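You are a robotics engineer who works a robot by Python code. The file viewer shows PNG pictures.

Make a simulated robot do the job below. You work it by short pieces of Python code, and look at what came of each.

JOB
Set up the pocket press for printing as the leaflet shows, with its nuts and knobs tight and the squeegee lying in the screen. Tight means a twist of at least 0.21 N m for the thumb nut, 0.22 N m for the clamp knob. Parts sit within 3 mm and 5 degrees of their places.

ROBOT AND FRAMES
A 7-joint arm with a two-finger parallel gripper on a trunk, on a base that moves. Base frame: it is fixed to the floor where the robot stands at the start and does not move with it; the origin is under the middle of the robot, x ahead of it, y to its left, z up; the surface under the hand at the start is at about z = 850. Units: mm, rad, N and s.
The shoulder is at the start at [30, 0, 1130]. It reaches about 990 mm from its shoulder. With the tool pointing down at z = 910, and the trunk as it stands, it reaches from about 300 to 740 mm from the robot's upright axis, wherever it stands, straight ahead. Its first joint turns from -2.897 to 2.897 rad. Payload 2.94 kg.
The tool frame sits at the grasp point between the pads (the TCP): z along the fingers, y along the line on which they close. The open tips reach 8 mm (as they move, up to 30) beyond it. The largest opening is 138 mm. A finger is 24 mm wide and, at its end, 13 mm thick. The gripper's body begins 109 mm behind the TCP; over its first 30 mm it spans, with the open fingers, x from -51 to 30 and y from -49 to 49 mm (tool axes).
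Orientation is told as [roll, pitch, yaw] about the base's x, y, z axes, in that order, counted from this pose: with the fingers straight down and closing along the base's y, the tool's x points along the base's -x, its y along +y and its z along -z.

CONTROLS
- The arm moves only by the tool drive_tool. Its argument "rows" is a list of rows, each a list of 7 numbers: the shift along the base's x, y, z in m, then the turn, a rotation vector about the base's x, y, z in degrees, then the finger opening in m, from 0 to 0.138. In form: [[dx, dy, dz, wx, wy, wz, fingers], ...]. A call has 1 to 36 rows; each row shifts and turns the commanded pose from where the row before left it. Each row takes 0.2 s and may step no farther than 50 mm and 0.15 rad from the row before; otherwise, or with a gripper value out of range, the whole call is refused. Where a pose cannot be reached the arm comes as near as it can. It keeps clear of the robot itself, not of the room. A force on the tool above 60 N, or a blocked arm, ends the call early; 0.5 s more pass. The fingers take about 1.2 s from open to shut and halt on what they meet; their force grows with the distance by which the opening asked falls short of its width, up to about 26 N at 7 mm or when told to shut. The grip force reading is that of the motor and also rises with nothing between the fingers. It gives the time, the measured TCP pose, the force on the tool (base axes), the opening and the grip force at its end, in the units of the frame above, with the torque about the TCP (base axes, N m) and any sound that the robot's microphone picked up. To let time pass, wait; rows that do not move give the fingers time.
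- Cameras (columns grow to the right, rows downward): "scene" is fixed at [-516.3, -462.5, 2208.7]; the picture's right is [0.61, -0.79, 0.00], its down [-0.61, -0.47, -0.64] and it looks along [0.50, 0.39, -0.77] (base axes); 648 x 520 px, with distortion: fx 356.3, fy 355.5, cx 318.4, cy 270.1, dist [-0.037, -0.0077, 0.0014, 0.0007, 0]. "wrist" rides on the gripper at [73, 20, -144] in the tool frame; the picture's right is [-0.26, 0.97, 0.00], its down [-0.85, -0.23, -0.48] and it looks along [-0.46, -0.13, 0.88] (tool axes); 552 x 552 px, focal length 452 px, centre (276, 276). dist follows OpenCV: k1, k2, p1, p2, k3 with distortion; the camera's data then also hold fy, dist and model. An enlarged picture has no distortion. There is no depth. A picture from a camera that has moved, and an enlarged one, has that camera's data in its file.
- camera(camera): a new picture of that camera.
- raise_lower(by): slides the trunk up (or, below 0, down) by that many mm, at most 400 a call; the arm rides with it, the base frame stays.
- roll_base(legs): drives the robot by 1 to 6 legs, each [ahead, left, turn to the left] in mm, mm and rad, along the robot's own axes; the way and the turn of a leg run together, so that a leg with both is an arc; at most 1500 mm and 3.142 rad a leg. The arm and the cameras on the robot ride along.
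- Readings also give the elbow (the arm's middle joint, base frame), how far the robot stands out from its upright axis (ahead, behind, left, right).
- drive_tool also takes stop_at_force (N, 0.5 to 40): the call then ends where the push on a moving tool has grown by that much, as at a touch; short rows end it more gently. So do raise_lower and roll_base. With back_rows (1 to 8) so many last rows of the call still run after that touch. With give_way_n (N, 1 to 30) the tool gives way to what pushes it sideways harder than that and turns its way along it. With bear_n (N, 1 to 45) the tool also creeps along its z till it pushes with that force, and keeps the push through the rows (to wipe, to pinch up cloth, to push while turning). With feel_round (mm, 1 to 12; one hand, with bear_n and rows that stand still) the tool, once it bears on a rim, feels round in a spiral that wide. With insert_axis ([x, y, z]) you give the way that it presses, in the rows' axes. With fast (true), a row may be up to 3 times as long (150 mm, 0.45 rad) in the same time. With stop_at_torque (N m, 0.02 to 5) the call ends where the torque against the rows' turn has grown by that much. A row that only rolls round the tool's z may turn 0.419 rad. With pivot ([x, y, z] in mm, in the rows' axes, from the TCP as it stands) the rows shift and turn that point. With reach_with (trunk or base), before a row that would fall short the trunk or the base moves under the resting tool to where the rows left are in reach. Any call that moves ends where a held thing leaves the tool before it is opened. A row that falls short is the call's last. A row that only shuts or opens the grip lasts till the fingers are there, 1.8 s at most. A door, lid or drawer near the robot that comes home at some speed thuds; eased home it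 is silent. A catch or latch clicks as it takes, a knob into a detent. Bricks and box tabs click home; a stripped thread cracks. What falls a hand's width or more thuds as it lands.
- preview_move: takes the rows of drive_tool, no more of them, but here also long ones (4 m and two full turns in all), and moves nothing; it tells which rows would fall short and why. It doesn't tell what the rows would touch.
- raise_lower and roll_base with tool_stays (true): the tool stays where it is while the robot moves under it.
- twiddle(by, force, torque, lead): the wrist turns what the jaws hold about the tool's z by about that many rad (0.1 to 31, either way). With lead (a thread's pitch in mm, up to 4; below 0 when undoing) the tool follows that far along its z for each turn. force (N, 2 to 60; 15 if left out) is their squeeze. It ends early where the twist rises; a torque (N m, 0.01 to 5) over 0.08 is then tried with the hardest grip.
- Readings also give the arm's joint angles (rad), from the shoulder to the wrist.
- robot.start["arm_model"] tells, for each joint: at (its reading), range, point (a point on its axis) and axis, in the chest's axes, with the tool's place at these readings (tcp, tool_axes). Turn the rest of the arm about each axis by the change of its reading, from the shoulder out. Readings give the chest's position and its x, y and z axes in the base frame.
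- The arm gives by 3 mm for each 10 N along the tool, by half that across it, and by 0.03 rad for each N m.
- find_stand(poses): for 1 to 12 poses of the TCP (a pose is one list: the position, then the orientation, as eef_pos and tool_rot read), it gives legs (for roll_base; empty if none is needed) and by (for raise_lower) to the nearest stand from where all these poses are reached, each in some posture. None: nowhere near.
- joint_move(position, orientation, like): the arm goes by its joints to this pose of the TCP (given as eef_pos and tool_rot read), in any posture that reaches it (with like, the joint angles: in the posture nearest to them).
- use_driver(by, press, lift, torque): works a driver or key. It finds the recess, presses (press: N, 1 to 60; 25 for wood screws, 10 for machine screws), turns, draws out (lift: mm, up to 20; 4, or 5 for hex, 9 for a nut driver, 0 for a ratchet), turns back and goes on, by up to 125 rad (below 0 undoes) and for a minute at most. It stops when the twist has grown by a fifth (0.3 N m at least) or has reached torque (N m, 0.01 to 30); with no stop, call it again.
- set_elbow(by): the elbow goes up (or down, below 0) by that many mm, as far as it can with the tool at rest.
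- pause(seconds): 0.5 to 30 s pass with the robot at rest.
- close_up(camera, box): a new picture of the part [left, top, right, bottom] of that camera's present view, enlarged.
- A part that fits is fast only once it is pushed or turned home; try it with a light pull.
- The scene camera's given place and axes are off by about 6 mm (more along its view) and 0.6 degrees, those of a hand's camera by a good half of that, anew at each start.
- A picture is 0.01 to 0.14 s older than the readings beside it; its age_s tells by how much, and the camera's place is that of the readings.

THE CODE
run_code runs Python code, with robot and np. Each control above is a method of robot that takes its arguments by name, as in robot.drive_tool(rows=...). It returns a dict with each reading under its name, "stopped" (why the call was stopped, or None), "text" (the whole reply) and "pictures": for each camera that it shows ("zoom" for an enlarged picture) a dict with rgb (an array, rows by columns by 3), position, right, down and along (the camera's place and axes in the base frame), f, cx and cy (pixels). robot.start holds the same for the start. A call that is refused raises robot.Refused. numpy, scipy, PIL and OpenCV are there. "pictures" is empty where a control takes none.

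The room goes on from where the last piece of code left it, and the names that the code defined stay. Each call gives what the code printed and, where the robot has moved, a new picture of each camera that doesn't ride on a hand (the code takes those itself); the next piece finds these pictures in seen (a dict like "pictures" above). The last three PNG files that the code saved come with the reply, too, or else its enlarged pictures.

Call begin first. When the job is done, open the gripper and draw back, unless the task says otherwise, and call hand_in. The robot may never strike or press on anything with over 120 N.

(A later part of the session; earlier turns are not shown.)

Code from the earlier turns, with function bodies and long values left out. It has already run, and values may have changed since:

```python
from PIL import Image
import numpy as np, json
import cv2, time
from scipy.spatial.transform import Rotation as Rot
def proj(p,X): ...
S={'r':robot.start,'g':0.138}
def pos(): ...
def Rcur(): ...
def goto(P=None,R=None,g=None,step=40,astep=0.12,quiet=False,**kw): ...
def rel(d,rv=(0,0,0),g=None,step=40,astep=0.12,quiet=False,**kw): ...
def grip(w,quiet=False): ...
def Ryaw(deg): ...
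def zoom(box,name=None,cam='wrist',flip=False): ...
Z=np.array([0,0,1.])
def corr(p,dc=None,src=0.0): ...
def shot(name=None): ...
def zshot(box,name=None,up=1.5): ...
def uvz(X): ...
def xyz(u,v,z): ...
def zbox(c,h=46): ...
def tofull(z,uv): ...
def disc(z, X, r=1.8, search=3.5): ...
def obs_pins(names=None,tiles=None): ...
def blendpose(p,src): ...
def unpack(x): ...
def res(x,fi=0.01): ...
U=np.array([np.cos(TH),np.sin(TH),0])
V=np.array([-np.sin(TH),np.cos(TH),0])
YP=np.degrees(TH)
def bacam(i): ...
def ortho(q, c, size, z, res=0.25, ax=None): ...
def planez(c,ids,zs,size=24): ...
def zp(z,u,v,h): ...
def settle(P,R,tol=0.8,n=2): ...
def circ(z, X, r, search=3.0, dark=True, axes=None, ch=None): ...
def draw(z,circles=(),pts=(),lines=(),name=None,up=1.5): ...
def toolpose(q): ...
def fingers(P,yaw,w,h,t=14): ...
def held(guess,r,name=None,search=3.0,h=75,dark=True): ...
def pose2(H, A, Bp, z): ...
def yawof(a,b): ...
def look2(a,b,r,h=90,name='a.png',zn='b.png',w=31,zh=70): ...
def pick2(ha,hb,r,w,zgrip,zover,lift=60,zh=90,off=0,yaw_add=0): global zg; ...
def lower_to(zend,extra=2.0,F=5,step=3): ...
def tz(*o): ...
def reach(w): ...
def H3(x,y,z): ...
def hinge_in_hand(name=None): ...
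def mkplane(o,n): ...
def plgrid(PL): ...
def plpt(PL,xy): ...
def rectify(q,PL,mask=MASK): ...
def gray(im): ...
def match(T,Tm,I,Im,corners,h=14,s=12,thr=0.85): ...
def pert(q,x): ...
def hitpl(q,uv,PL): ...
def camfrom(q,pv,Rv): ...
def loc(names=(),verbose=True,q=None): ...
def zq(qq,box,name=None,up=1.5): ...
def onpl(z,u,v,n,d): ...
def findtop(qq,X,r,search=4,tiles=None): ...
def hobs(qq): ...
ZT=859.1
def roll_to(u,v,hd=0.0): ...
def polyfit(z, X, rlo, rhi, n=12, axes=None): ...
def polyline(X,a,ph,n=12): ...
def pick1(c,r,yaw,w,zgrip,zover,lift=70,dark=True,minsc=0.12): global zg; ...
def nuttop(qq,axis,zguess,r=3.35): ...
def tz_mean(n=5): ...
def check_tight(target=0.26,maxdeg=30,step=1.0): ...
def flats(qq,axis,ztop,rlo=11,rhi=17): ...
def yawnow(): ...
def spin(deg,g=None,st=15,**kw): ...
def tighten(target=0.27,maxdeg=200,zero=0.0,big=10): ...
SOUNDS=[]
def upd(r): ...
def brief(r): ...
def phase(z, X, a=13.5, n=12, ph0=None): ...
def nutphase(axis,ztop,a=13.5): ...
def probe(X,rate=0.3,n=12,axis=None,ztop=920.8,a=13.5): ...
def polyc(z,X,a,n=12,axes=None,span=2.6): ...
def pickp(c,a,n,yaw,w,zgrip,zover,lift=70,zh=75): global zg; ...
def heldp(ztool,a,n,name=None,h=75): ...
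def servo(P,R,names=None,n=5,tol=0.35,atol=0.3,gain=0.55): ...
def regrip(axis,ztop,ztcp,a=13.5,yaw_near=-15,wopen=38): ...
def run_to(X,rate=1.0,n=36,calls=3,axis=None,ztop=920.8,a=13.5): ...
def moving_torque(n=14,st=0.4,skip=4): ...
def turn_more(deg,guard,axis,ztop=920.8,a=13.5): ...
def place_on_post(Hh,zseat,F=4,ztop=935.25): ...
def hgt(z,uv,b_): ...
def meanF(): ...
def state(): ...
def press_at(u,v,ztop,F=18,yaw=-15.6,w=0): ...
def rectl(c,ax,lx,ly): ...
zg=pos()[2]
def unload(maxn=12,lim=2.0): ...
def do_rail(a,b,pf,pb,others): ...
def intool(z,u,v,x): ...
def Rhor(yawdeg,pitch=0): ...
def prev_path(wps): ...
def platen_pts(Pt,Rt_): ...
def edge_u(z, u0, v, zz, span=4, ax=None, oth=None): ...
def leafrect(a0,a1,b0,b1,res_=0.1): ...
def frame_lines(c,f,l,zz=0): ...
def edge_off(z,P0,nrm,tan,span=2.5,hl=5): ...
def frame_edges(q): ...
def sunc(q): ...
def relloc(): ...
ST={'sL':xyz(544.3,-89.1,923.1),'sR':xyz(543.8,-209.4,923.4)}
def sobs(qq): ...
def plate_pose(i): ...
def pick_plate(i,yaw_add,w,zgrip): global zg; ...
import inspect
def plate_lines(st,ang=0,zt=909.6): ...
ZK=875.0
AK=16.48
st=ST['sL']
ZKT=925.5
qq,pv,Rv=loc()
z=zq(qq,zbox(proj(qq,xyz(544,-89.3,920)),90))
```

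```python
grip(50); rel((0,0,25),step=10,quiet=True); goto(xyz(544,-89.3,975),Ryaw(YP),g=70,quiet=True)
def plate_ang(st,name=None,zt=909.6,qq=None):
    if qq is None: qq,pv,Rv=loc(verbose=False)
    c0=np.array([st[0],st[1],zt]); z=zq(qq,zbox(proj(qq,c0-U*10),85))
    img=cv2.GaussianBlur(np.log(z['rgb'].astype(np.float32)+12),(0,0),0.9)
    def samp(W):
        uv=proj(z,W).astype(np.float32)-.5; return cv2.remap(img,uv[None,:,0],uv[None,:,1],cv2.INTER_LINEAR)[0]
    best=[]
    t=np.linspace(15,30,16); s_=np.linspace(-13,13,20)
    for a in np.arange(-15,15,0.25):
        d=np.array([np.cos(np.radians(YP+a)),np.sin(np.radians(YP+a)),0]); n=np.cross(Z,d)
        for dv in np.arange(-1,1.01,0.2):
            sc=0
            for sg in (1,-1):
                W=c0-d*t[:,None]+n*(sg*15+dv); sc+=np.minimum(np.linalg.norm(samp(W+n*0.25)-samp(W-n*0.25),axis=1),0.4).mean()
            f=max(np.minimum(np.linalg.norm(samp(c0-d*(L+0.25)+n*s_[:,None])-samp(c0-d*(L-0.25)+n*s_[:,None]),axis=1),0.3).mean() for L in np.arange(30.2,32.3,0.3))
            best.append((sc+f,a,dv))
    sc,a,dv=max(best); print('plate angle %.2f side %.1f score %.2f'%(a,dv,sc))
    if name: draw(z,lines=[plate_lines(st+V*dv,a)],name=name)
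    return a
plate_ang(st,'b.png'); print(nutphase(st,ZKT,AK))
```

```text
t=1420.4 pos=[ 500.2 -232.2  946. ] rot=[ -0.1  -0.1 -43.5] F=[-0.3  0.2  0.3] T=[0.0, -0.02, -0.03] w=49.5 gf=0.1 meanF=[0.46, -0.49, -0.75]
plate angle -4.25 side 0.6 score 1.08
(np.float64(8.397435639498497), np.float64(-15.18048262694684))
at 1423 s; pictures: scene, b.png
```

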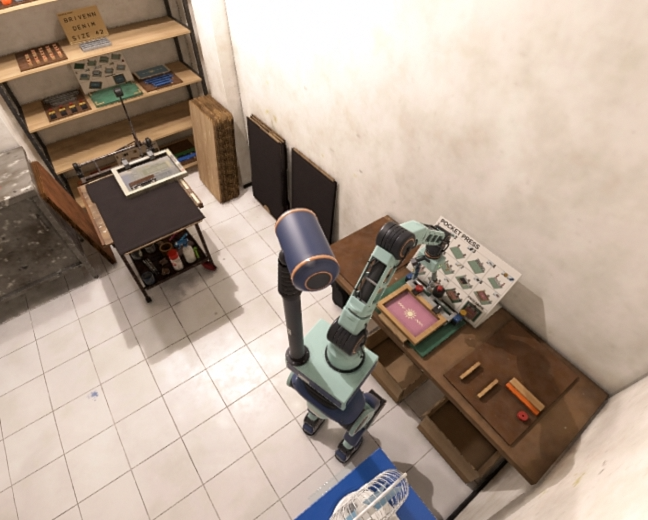

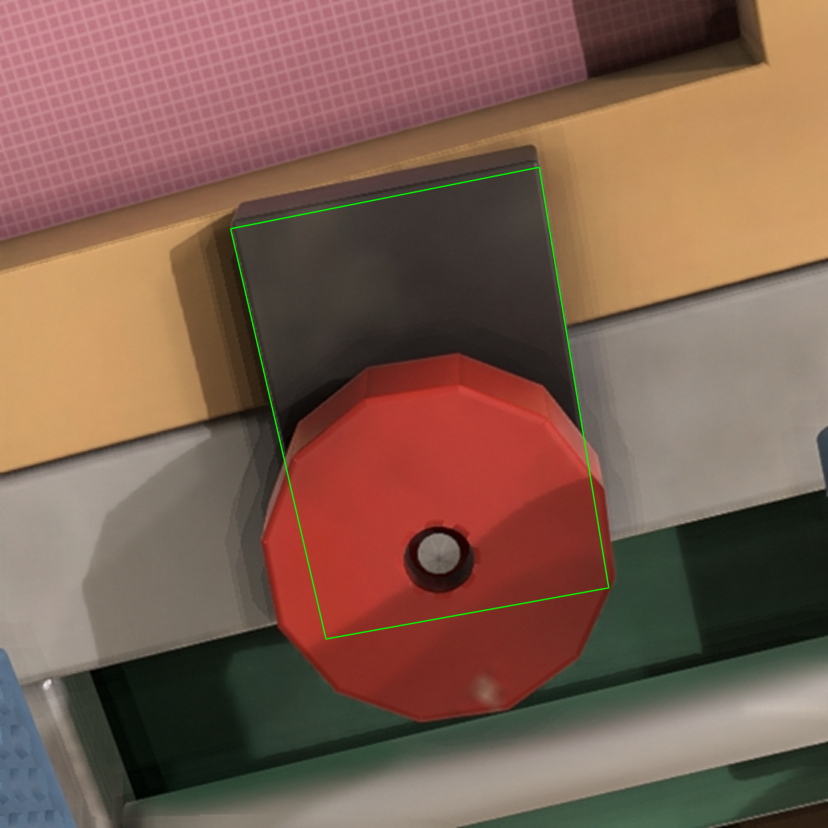

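```python
import os,glob
fs=sorted(glob.glob('*_zoom.png'),key=lambda f:int(f.split('_')[0]))[-30:]; print(os.getcwd(),fs)
if fs:
    im=Image.open(fs[-1]); print(im.info)
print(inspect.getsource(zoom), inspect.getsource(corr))
```

```text
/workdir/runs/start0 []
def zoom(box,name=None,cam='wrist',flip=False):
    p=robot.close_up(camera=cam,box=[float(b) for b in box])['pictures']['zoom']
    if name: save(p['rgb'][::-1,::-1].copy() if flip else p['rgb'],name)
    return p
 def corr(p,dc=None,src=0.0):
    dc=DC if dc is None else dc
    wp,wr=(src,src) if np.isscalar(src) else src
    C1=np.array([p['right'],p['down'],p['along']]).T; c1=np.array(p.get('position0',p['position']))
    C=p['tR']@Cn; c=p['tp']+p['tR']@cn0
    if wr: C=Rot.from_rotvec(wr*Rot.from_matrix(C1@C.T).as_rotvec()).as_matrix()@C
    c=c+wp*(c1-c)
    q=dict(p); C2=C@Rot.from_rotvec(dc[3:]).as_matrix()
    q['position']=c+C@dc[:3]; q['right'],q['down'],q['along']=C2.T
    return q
at 1423 s; pictures: none, as the robot has not moved
```

```python
ZKT=924.8
goto(xyz(544.4,-89.3,944),Ryaw(YP),g=46,step=10,quiet=True)
r=regrip(st,ZKT,941.0,a=AK,yaw_near=-15,wopen=46)
def sweep(n,stp,axis,guard=0.40):
    p0,y0=nutphase(axis,ZKT,AK); ts=[]; ws=[]
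    for i in range(n):
        r=upd(robot.drive_tool(rows=[[0,0,0,0,0,-stp,0]])); ts.append(r['ft_torque'][2]); ws.append(r['gripper_width'])
        if len(ts)>2 and np.mean(ts[-3:])*np.sign(stp)>guard: break
    p1,y1=nutphase(axis,ZKT,AK); dy=(y1-y0+180)%360-180; slip=((p1-p0)-dy+15)%30-15
    print('T',ts,'w',ws[0],ws[-1],'tool %.1f slip %.1f knob %.1f'%(dy,slip,dy+slip),'z',pos()[2],r['wrist_force'])
sweep(12,1.5,st)
plate_ang(st,'b.png')
```

```text
loc [ 0.56 -1.11  0.13  0.04 -0.24  0.59] n 40 res 0.22 {}
err [ 0.4   0.34 -3.62] [0.21 0.01 0.06]
err [ 0.38  0.05 -1.96] [ 0.18  0.   -0.04]
t=1425.8 pos=[ 499.9 -232.8  943.1] rot=[ -0.2  -0.1 -21.8] F=[ 0.2 -0.1  0.3] T=[0.02, 0.02, 0.0] w=33.9 gf=26.2 meanF=[0.32, -0.05, 0.05]
T [0.24, 0.24, 0.23, 0.25, 0.25, 0.17, 0.19, 0.17, 0.14, 0.09, 0.11, 0.06] w 33.9 33.0 tool -17.9 slip 14.4 knob -3.5 z 942.4 [-0.4, -0.2, 0.1]
plate angle -4.50 side 1.0 score 0.96
at 1431 s; pictures: scene, b.png
```

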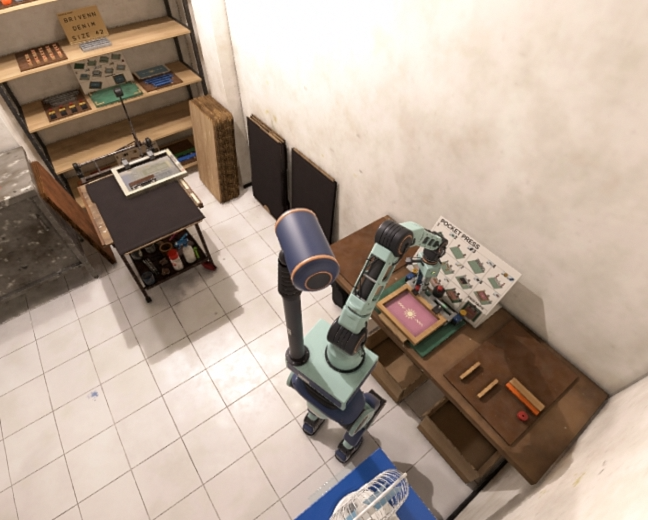

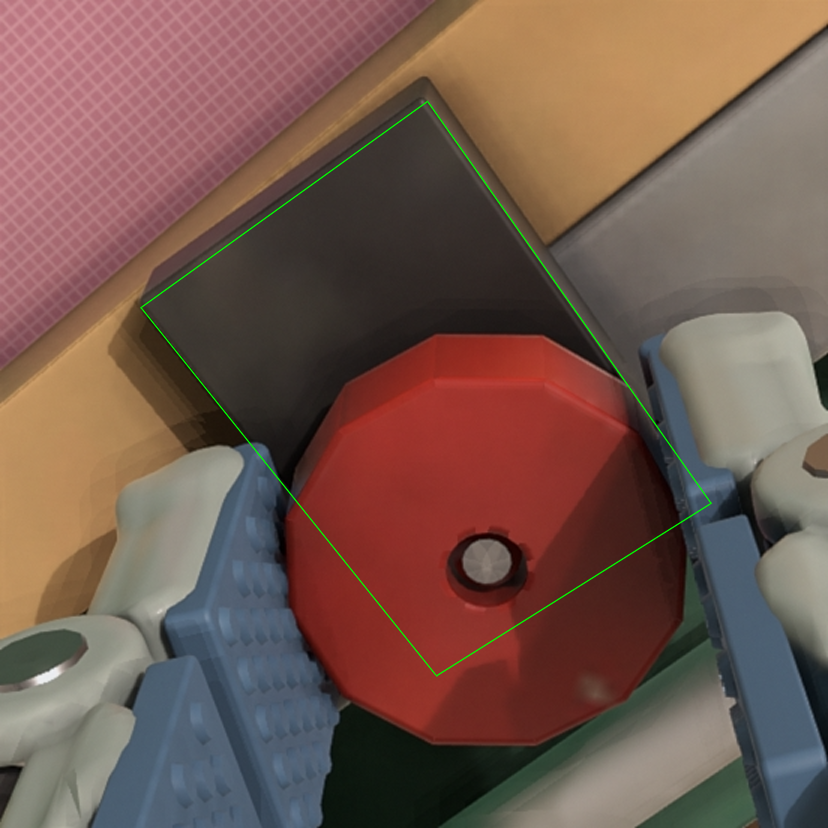

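```python
grip(46)
def regrip2(axis,ztcp,yaw_near,wopen=46):
    ph,yw=nutphase(axis,ZKT,AK)
    tgt=yaw_near+((ph-yaw_near+15)%30-15); d=(tgt-yw+180)%360-180
    if abs(d)>0.5: spin(d,g=wopen)
    Pc=np.array([axis[0],axis[1],ztcp]); Rr=Ryaw(tgt)
    for i in range(6):
        qq,pv,Rv=loc(verbose=False); e=Pc-pv; rv=np.degrees(Rot.from_matrix(Rr@Rv.T).as_rotvec())
        if np.linalg.norm(e[:2])<0.55 and abs(e[2])<0.7 and np.abs(rv).max()<0.5: break
        rel(e*0.55,rv*0.55,quiet=True)
    print('at',uvz(pv),'yaw',tgt,'err',e); return grip(0)
def turn(deg,rate,axis,lim=None):
    p0,y0=nutphase(axis,ZKT,AK); n=int(round(abs(deg)/rate))
    kw={} if lim is None else dict(stop_at_torque=lim)
    r=upd(robot.drive_tool(rows=[[0,0,0,0,0,deg/n,0]]*n,**kw))
    p1,y1=nutphase(axis,ZKT,AK); dy=(y1-y0+180)%360-180; slip=((p1-p0)-dy+15)%30-15
    print('turn %g @%g: %s; T %.2f tool %.1f slip %.1f w %.1f z %.1f phase %.1f'%(deg,rate,(r['stopped'] or 'no stop')[:60],r['ft_torque'][2],dy,slip,r['gripper_width'],pos()[2],p1),r['wrist_force']); return r
regrip2(st,940.7,-60)
for i in range(3):
    turn(30,1.0,st); plate_ang(st,'abc'[i]+'.png')
```

```text
t=1431.9 pos=[ 501.3 -231.8  942.5] rot=[ -0.1  -0.2 -39.7] F=[ 0.   0.3 -0.3] T=[0.0, -0.02, 0.03] w=45.9 gf=0.3 meanF=[0.3, -0.37, 0.11]
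at [543.99 -89.38 940.43] yaw -55.88433449944357 err [ 0.4  -0.01  0.27]
t=1434.5 pos=[ 499.  -233.6  940.8] rot=[  0.    0.1 -55.7] F=[ 0.7  0.1 -0.7] T=[-0.01, 0.01, 0.0] w=33.0 gf=26.3 meanF=[0.0, -0.08, -0.29]
turn 30 @1: no stop; T -0.23 tool 29.4 slip -6.6 w 31.7 z 940.3 phase 26.9 [-4.8, 0.2, -0.7]
plate angle -3.75 side 0.6 score 1.03
turn 30 @1: no stop; T -0.19 tool 30.3 slip -0.4 w 31.2 z 940.9 phase 26.8 [-2.5, -1.3, -0.8]
plate angle -2.75 side 0.8 score 0.94
turn 30 @1: no stop; T -0.13 tool 30.1 slip -0.8 w 31.2 z 941.0 phase 26.5 [-2.7, -1.3, -0.4]
plate angle -2.50 side 0.6 score 0.96
at 1453 s; pictures: scene, a.png, b.png, c.png
```

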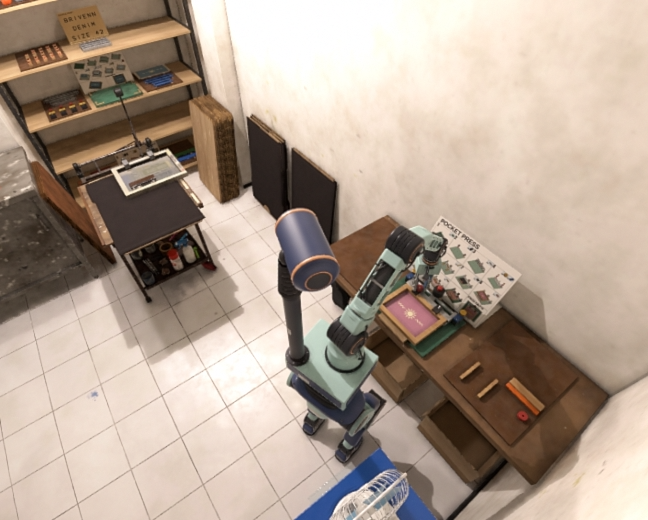

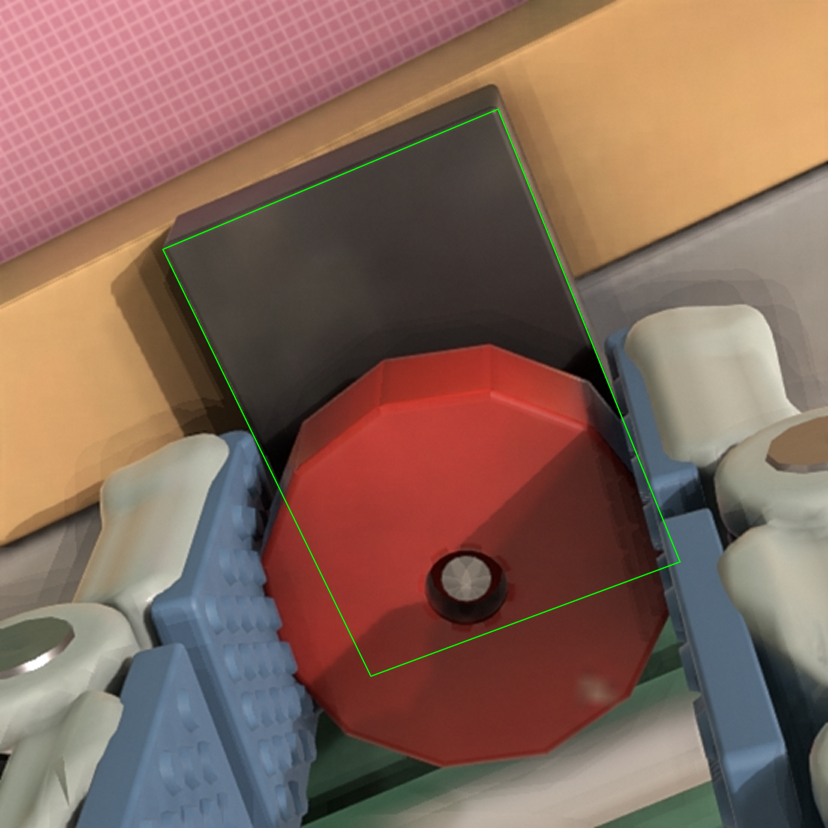

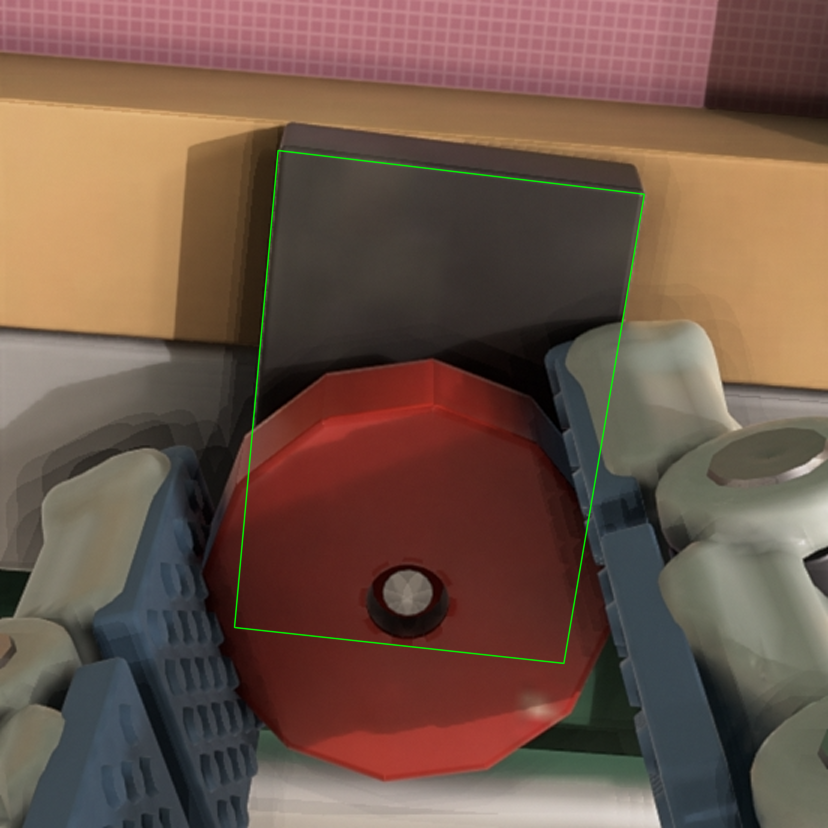

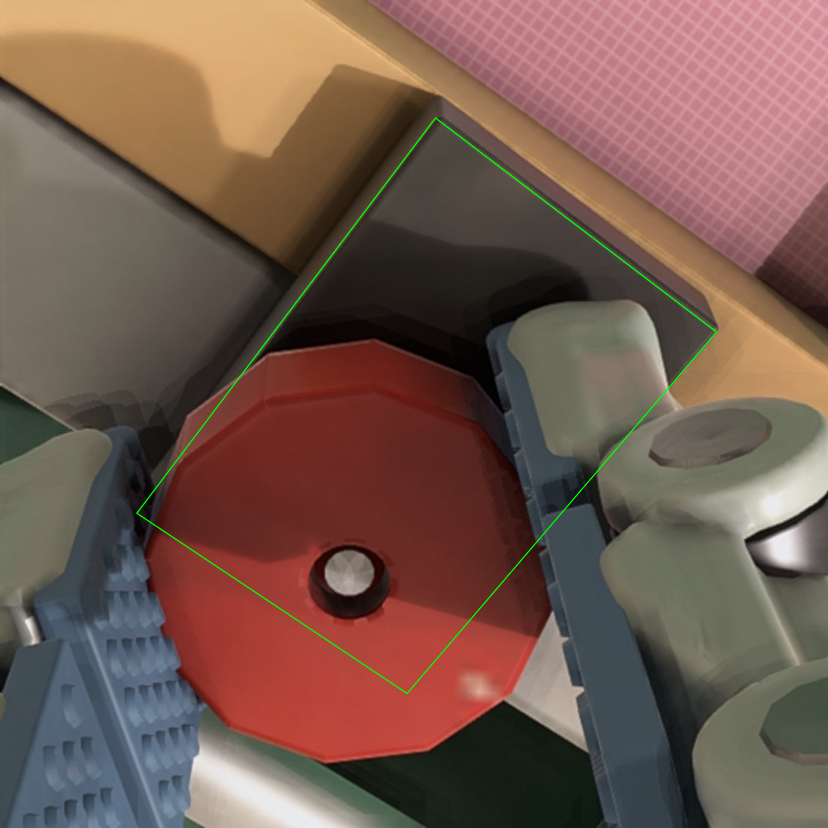

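```python
turn(36,1.0,st); plate_ang(st)
turn(72,2.0,st); plate_ang(st)
grip(46); rel((0,0,25),step=10,quiet=True); goto(xyz(521.4,-89.3,965),Ryaw(YP),g=42,quiet=True)
a=plate_ang(st,'b.png'); qq,pv,Rv=loc(); print(nuttop(qq,st,925.5))
draw(qq,lines=fingers(xyz(520.4,-89.3,900),YP+a,38,903,13),name='a.png')
```

```text
turn 36 @1: no stop; T -0.06 tool 35.7 slip -0.4 w 31.2 z 939.9 phase 1.7 [-2.2, -3.9, -0.9]
plate angle -2.75 side 0.8 score 0.56
turn 72 @2: no stop; T -0.05 tool 72.6 slip -0.2 w 31.2 z 939.9 phase 14.4 [0.9, -3.9, 0.4]
plate angle -2.50 side 1.0 score 0.69
t=1468.8 pos=[ 499.6 -230.6  940.7] rot=[ -0.3   0.3 142.5] F=[ 0.9 -0.1 -0.3] T=[0.01, 0.01, 0.05] w=45.4 gf=0.1 meanF=[0.61, -1.36, -0.89]
plate angle -1.50 side 0.8 score 1.08
  loc [ 0.36 -0.59  0.24 -0.09 -0.15  0.92] n 51 res 0.13 {}
(np.float64(925.8955804493976), np.float32(0.28617984))
at 1475 s; pictures: scene, b.png, a.png
```

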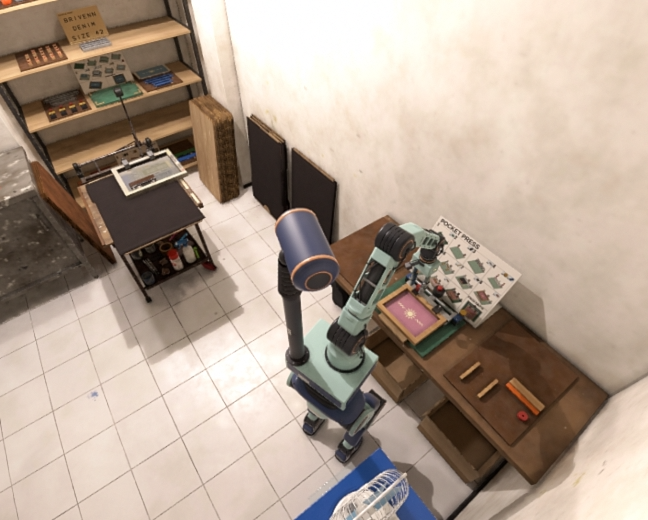

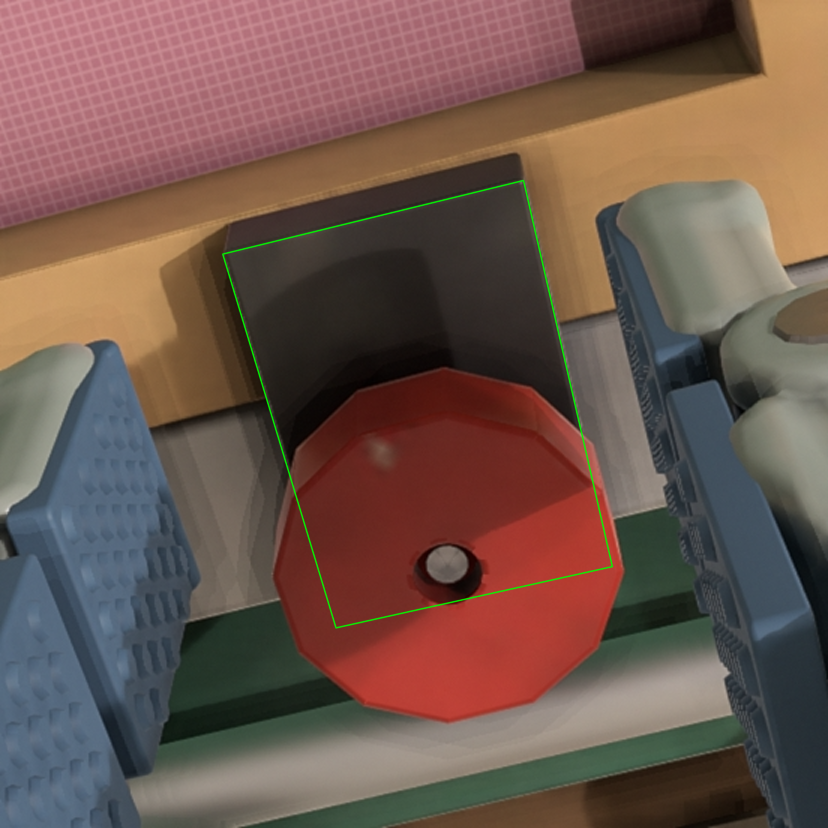

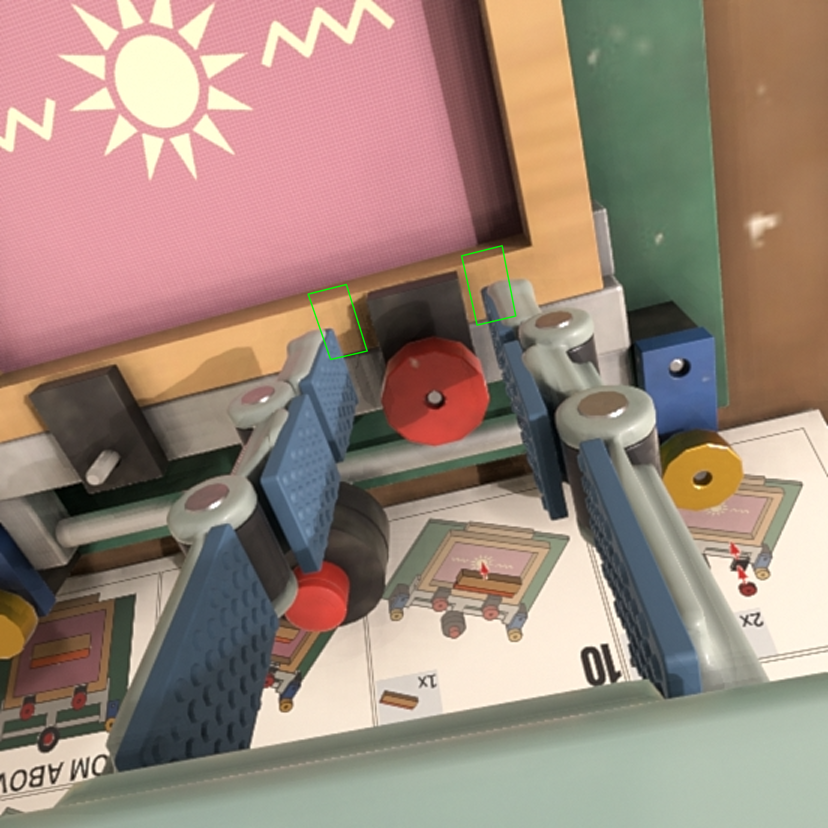

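```python
def set_plate(st,ang):
    d=np.array([np.cos(np.radians(YP+ang)),np.sin(np.radians(YP+ang)),0]); Pp=st-d*24; Pp[2]=945; Rp=Ryaw(YP+ang)
    goto(Pp+[0,0,15],Rp,g=42,quiet=True); goto(Pp,Rp,step=8,quiet=True)
    qq,pv,Rv=servo(Pp,Rp,n=5,tol=0.4,atol=0.3)
    r=rel((0,0,932.8-pv[2]),step=3,stop_at_force=3,quiet=True); print(r['stopped'])
    Pp[2]=932.8; qq,pv,Rv=servo(Pp,Rp,n=4,tol=0.4,atol=0.3); print(uvz(pv))
    for w in (36,32): grip(w,quiet=True)
    grip(26); print(meanF()); shot('a.png')
    grip(42,quiet=True); rel((0,0,30),step=10,quiet=True)
    return plate_ang(st,'b.png')
set_plate(st,2.5)
```

```text
loc [-1.05  0.1   0.21 -0.31  0.06  0.05] n 32 res 0.12 {}
err [-0.96  0.77 -0.29] [0.13 0.09 0.08]
err [ 0.05  1.21 -0.35] [0.1  0.06 0.04]
err [-0.11  1.22 -0.28] [0.11 0.06 0.04]
err [0.6  0.42 0.84] [0.11 0.05 0.06]
err [-0.61 -0.15 -0.15] [-0.23 -0.16  0.02]
None
  loc [ 0.43 -0.03  0.55  0.12 -0.34 -0.15] n 15 res 0.18 {}
err [0.21 0.69 0.5 ] [-0.31 -0.23 -0.03]
err [0.32 0.68 0.33] [-0.31 -0.23 -0.03]
err [-0.   -0.29 -0.43] [-0.14  0.52 -0.  ]
err [-0.33 -0.59 -0.46] [0.13 0.08 0.03]
[520.57 -89.67 933.26]
t=1482.4 pos=[ 476.5 -225.5  931.8] rot=[ -0.1  -0.1 -13.1] F=[1.5 1.3 0.4] T=[-0.02, -0.01, 0.03] w=30.0 gf=12.1 meanF=[0.1, 0.87, -0.06]
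[ 0.62  0.41 -0.11]
plate angle 2.25 side 0.6 score 1.08
at 1485 s; pictures: scene, a.png, b.png
```

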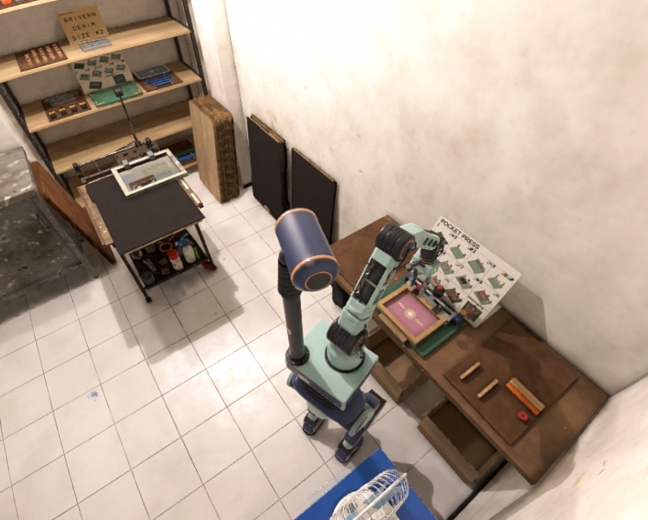

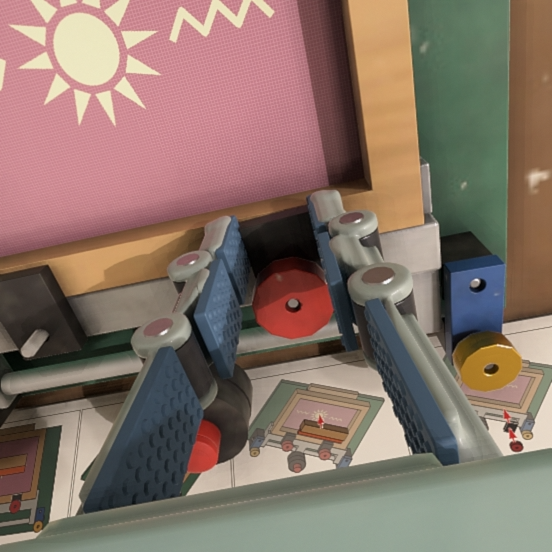

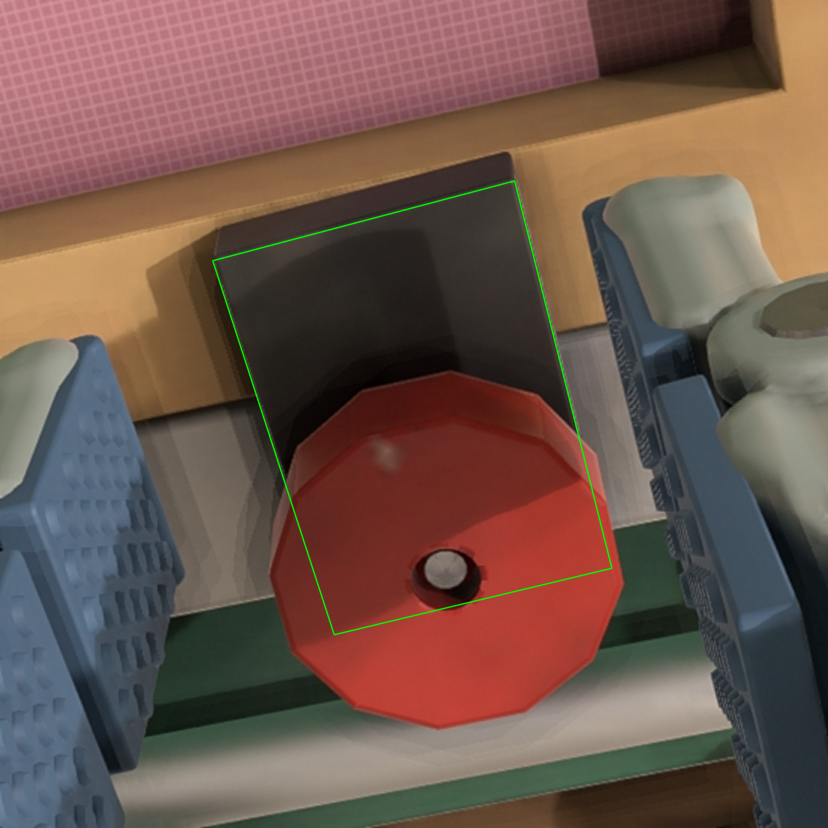

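```python
goto(xyz(544.4,-89.3,960),Ryaw(YP),g=46,quiet=True); goto(xyz(544.4,-89.3,944),Ryaw(YP),step=8,quiet=True)
regrip2(st,940.9,75)
r=turn(-232,8.0,st,lim=0.38); plate_ang(st,'b.png'); print(SOUNDS[-1])
```

```text
at [544.45 -89.13 941.55] yaw 75.1845247269252 err [-0.11 -0.13 -0.65]
t=1490.0 pos=[ 500.7 -232.3  940.7] rot=[-0.3  0.  75.3] F=[0.1 0.  0.3] T=[-0.01, -0.01, -0.03] w=34.1 gf=25.7 meanF=[0.21, -0.15, 0.1]
turn -232 @8: no stop; T 0.22 tool 128.2 slip -7.6 w 31.8 z 940.3 phase 15.3 [-0.7, -0.3, 0.5]
plate angle -3.00 side -0.8 score 0.72
(883.8, 'heard: snap')
at 1498 s; pictures: scene, b.png
```

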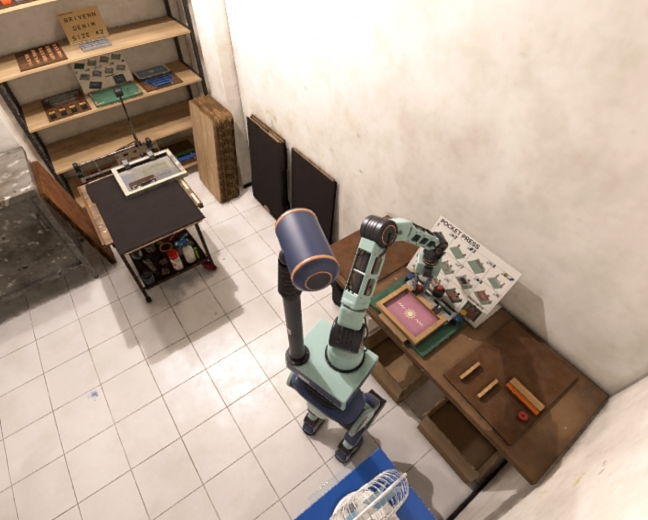

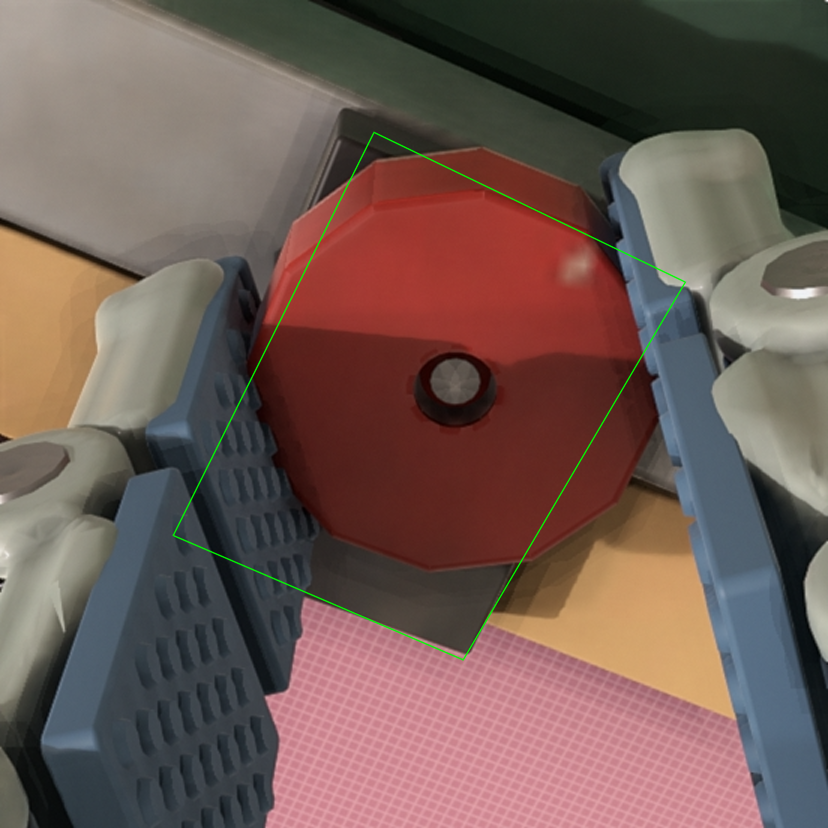

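```python
grip(46); spin(141,g=46); rel((0,0,20),step=10,quiet=True)
a=plate_ang(st,'b.png'); print(nutphase(st,ZKT,AK))
```

```text
t=1499.0 pos=[ 500.1 -231.7  941.8] rot=[  -0.1    0.3 -156.9] F=[-0.5  0.3  0.3] T=[0.0, 0.02, 0.01] w=45.4 gf=0.1 meanF=[-0.2, -0.14, -1.01]
plate angle 1.25 side 0.8 score 1.03
(np.float64(15.428113629559931), np.float64(-16.094032230716564))
at 1502 s; pictures: scene, b.png
```

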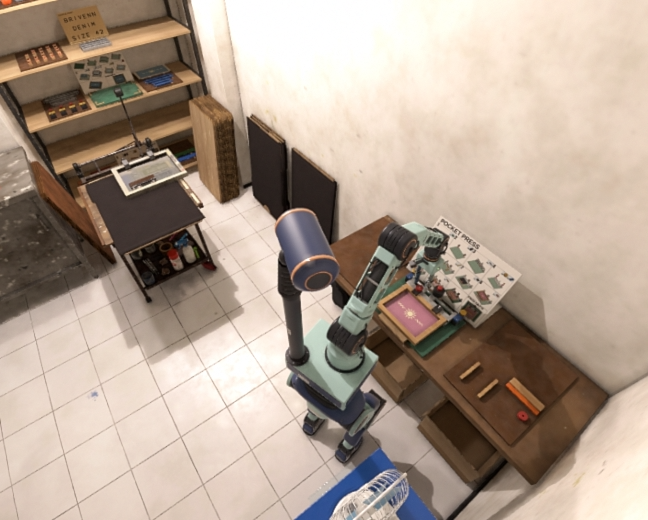

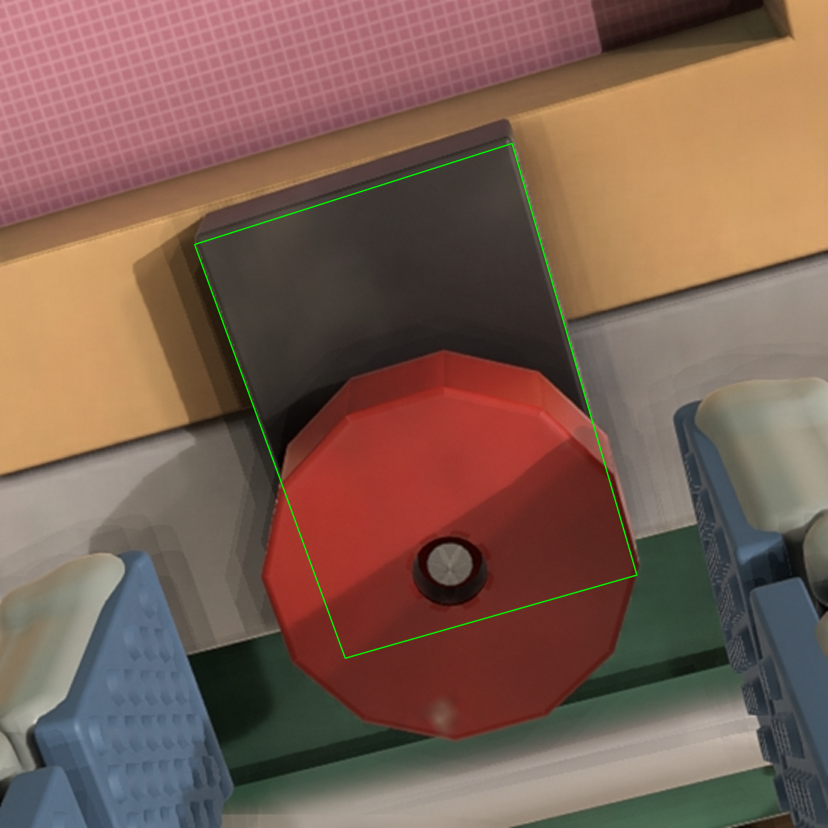

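```python
goto(xyz(544.4,-89.3,944),Ryaw(YP),step=8,quiet=True)
for lim in (0.30,0.34):
    regrip2(st,940.7,-15)
    r=turn(-20,4.0,st,lim=lim); grip(46,quiet=True); print(nutphase(st,ZKT,AK))
plate_ang(st,'b.png')
```

```text
at [544.65 -89.5  940.28] yaw -14.396847634262784 err [-0.2   0.28  0.42]
t=1506.4 pos=[ 501.2 -231.2  939.5] rot=[  0.1   0.2 -14.7] F=[ 0.1 -0.1  0.2] T=[0.03, -0.02, 0.01] w=32.7 gf=25.9 meanF=[-0.05, -0.04, 0.02]
turn -20 @4: stopped in row 4: the torque grew by the amount asked; the c; T -0.17 tool -8.0 slip 6.7 w 31.7 z 939.2 phase 14.6 [-0.8, 0.6, -0.4]
(np.float64(14.252764253576023), np.float64(-22.411042652270595))
at [544.81 -88.49 940.75] yaw -15.681241560504432 err [-0.63 -0.65 -0.05]
t=1512.3 pos=[ 499.2 -231.5  939.6] rot=[  0.3   0.  -16. ] F=[ 1.4  0.9 -0.6] T=[0.05, -0.02, 0.02] w=32.7 gf=25.7 meanF=[0.16, 1.39, -0.02]
turn -20 @4: stopped in row 4: the torque grew by the amount asked; the c; T -0.07 tool -8.6 slip 6.8 w 31.5 z 939.1 phase 13.4 [-0.6, 1.4, -0.1]
(np.float64(13.018493467187355), np.float64(-23.94482308920373))
plate angle 1.25 side 0.2 score 1.05
at 1514 s; pictures: scene, b.png
```

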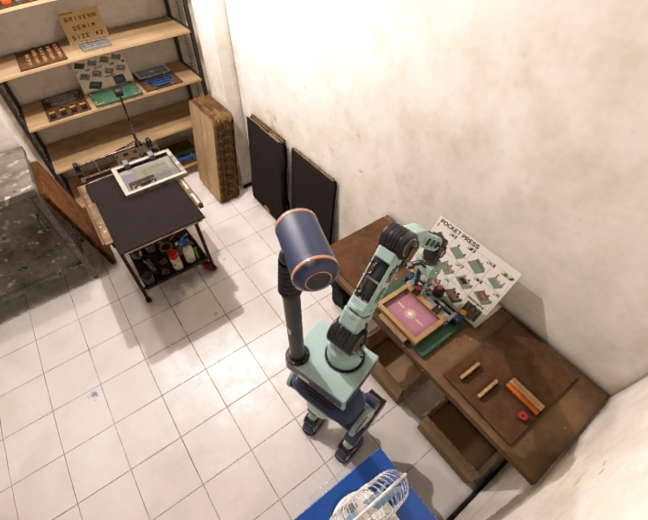

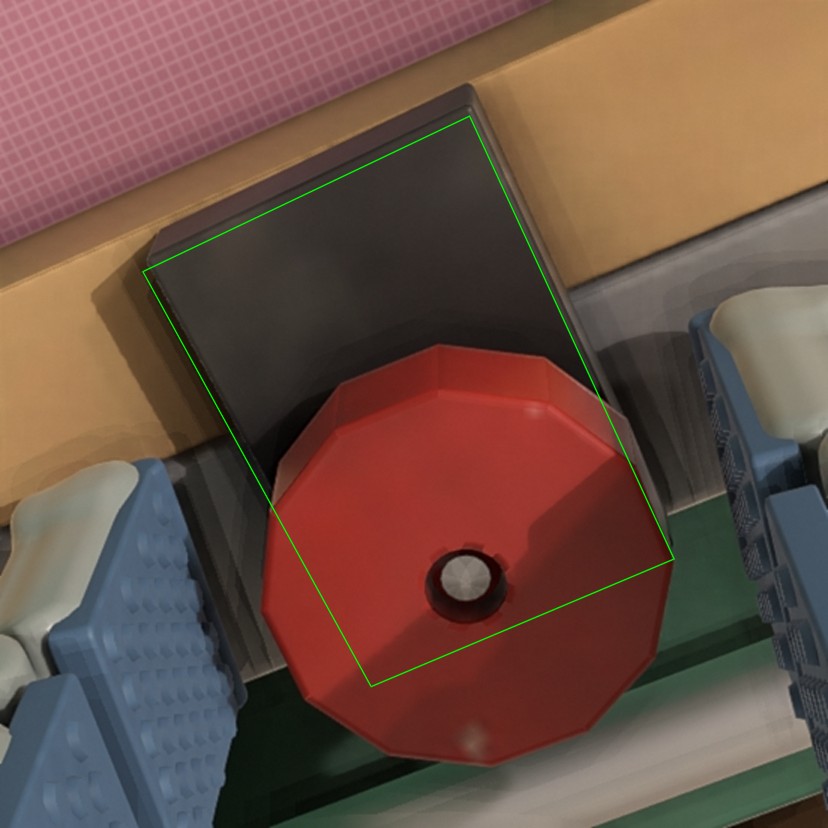

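```python
rel((0,0,35),step=10,quiet=True)
st=ST['sR']
goto(xyz(521,-209.5,972),Ryaw(YP),g=42,quiet=True)
a=plate_ang(st)
if a<0.9: set_plate(st,1.8)
goto(pos()*[1,1,0]+[0,0,985],quiet=True)
K1=xyz(464.5,-704.5,ZK)
goto(K1*[1,1,0]+[0,0,985],Ryaw(YP),g=42,quiet=True); goto(K1*[1,1,0]+[0,0,935],Ryaw(YP),step=20,quiet=True)
q=shot(); z=zshot(zbox(proj(q,K1),100)); c,s=circ(z,K1,3.35,search=6); print(c-K1,s); K1,ph,aa,s=polyc(z,c,AK,12); print(K1,ph,aa,s)
yw=-15+((ph+15+15)%30-15)
draw(q,[(K1,aa)],lines=fingers(K1,yw,42,866,13),name='c.png')
```

```text
plate angle -0.25 side 0.4 score 1.01
  loc [ 0.1  -1.01 -0.18 -0.12  0.07 -0.29] n 29 res 0.16 {}
err [-0.15  1.2  -0.63] [0.13 0.04 0.02]
err [-0.18  1.21  1.1 ] [0.15 0.06 0.01]
err [-0.24 -0.43 -0.09] [0.19 0.08 0.07]
err [-0.77  0.01 -0.24] [-0.23 -0.32  0.01]
err [-0.06 -0.52 -0.09] [ 0.11 -0.01  0.01]
None
  loc [-0.88 -1.1  -0.7   0.41  0.24 -1.11] n 12 res 0.20 {}
err [0.08 0.24 0.74] [ 0.13 -0.04  0.01]
[ 519.95 -210.54  932.06]
t=1523.4 pos=[ 445.  -341.4  932.9] rot=[ -0.2   0.  -13.7] F=[ 1.1 -0.1  0. ] T=[-0.03, -0.02, 0.01] w=30.1 gf=12.5 meanF=[0.19, -0.08, -0.12]
[-0.14  0.46 -0.19]
plate angle 1.50 side -0.2 score 1.04
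[-0.26  2.96  0.  ] 0.3384134
[ 257.86 -800.56  875.  ] 27.129203353597855 16.492438083253926 0.6970954356846473
at 1530 s; pictures: scene, a.png, b.png, c.png
```

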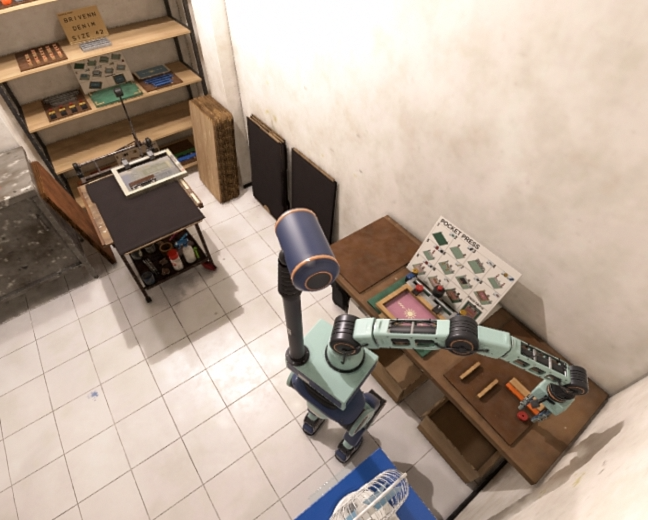

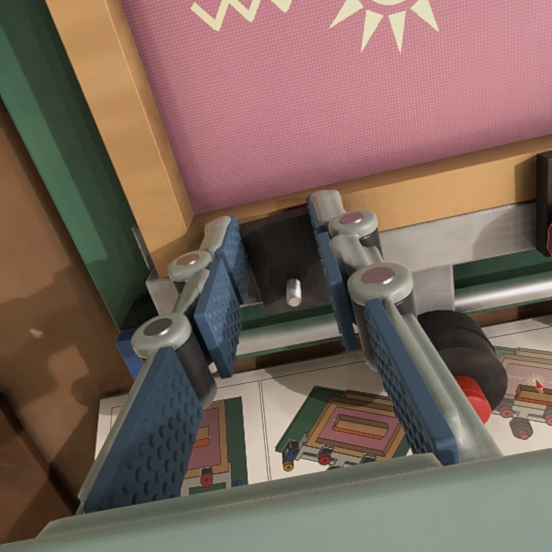

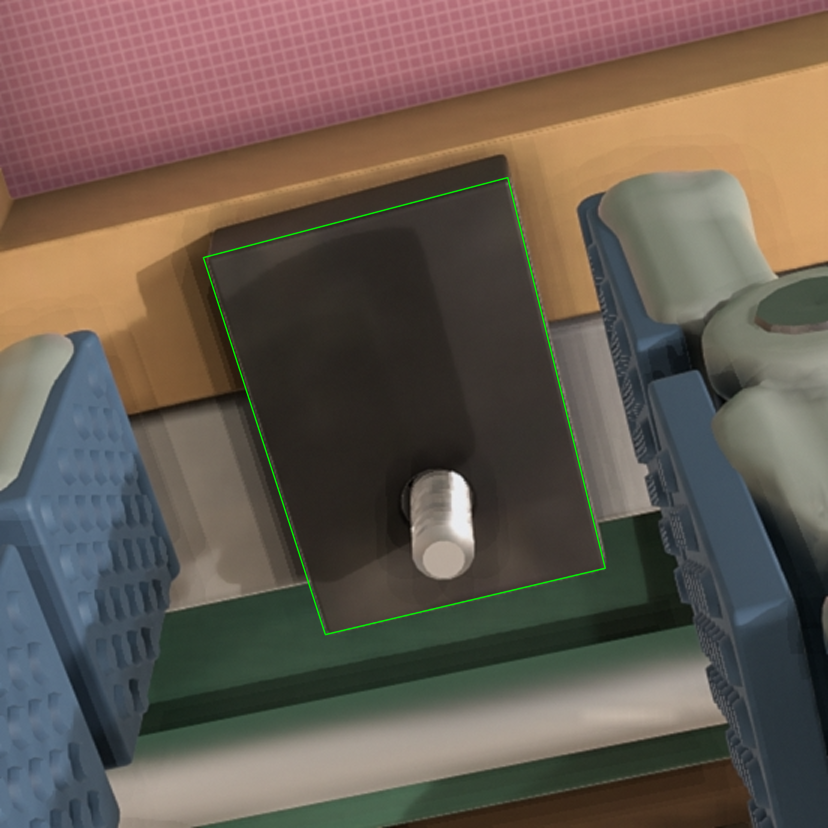

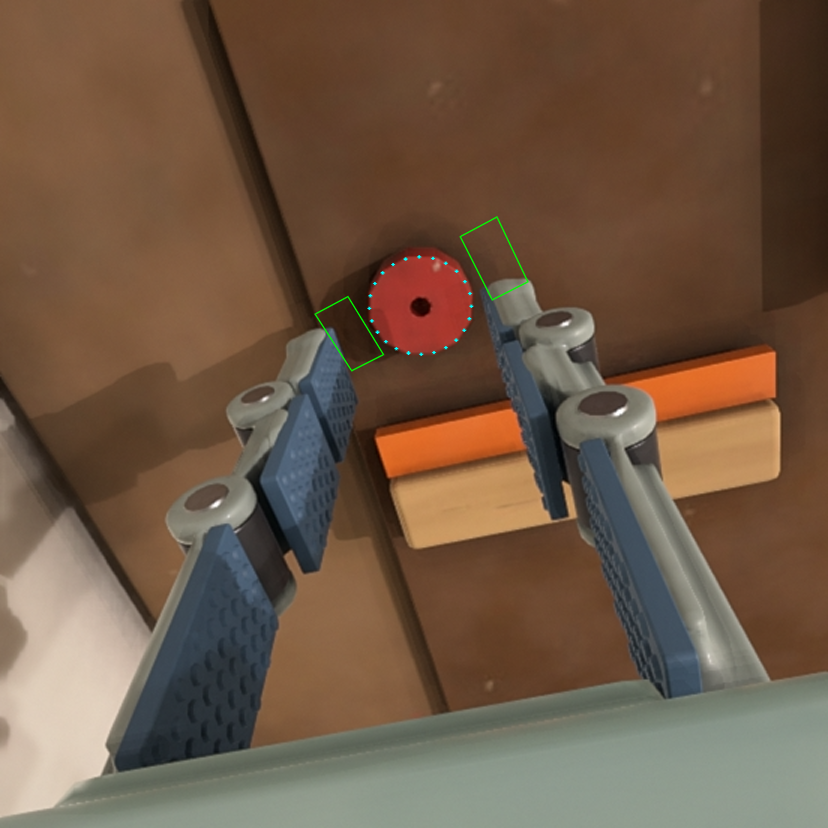

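```python
ok=pickp(K1,AK,12,yw,42,892.0,925,lift=70,zh=90); print(ok,zg)
if ok:
    o=heldp(zg-ZK,AK,12,'a.png',h=100); Hh=held([o],3.35,'b.png',h=60)[0]; print(o,Hh)
    R=Ryaw(YP); P=st-R@Hh; P[2]=st[2]+5+(zg-ZT)
    rel((0,0,28),quiet=True)
    goto(P*[1,1,0]+[0,0,990],R); goto(P,R,step=12,quiet=True)
    qq,pv,Rv=servo(P,R,n=6,tol=0.35)
    z=zq(qq,zbox(proj(qq,st+[0,0,10]),100)); draw(z,[(st,3)],name='c.png')
```

```text
recheck [-1.01 -1.02  0.  ] 27.769199162106865 16.469345148054188 0.7800829875518672 tool off [-0.48 -0.18]
t=1535.4 pos=[ 256.2 -801.5  892.6] rot=[ 0.3  0.2 -3. ] F=[-0.3  0.1  0.3] T=[0.01, 0.03, -0.01] w=32.8 gf=25.5 meanF=[-0.11, 0.25, 0.23]
t=1536.9 pos=[ 256.8 -800.3  961.8] rot=[ 0.1  0.2 -3. ] F=[-0.2 -0.4 -1. ] T=[0.01, 0.02, 0.03] w=32.8 gf=25.9
True 892.6
  held [-0.93  0.2  17.6 ] 29.811280341462485 16.497782119796376 0.6887966804979253
  held [-1.07  0.17 17.6 ] 0.33
[-0.93  0.2  17.6 ] [-1.07  0.17 17.6 ]
t=1540.7 pos=[ 466.1 -348.3  992.5] rot=[ -0.2   0.  -15.3] F=[ 0.5 -0.4 -0.3] T=[0.02, 0.0, -0.02] w=32.8 gf=25.9
  loc [-0.16 -0.85  0.35  0.15 -0.19 -0.26] n 41 res 0.16 {}
err [0.35 1.84 2.21] [-0.07 -0.23  0.16]
err [0.09 0.23 0.66] [-0.01 -0.27  0.16]
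at 1542 s; pictures: scene, a.png, b.png, c.png
```

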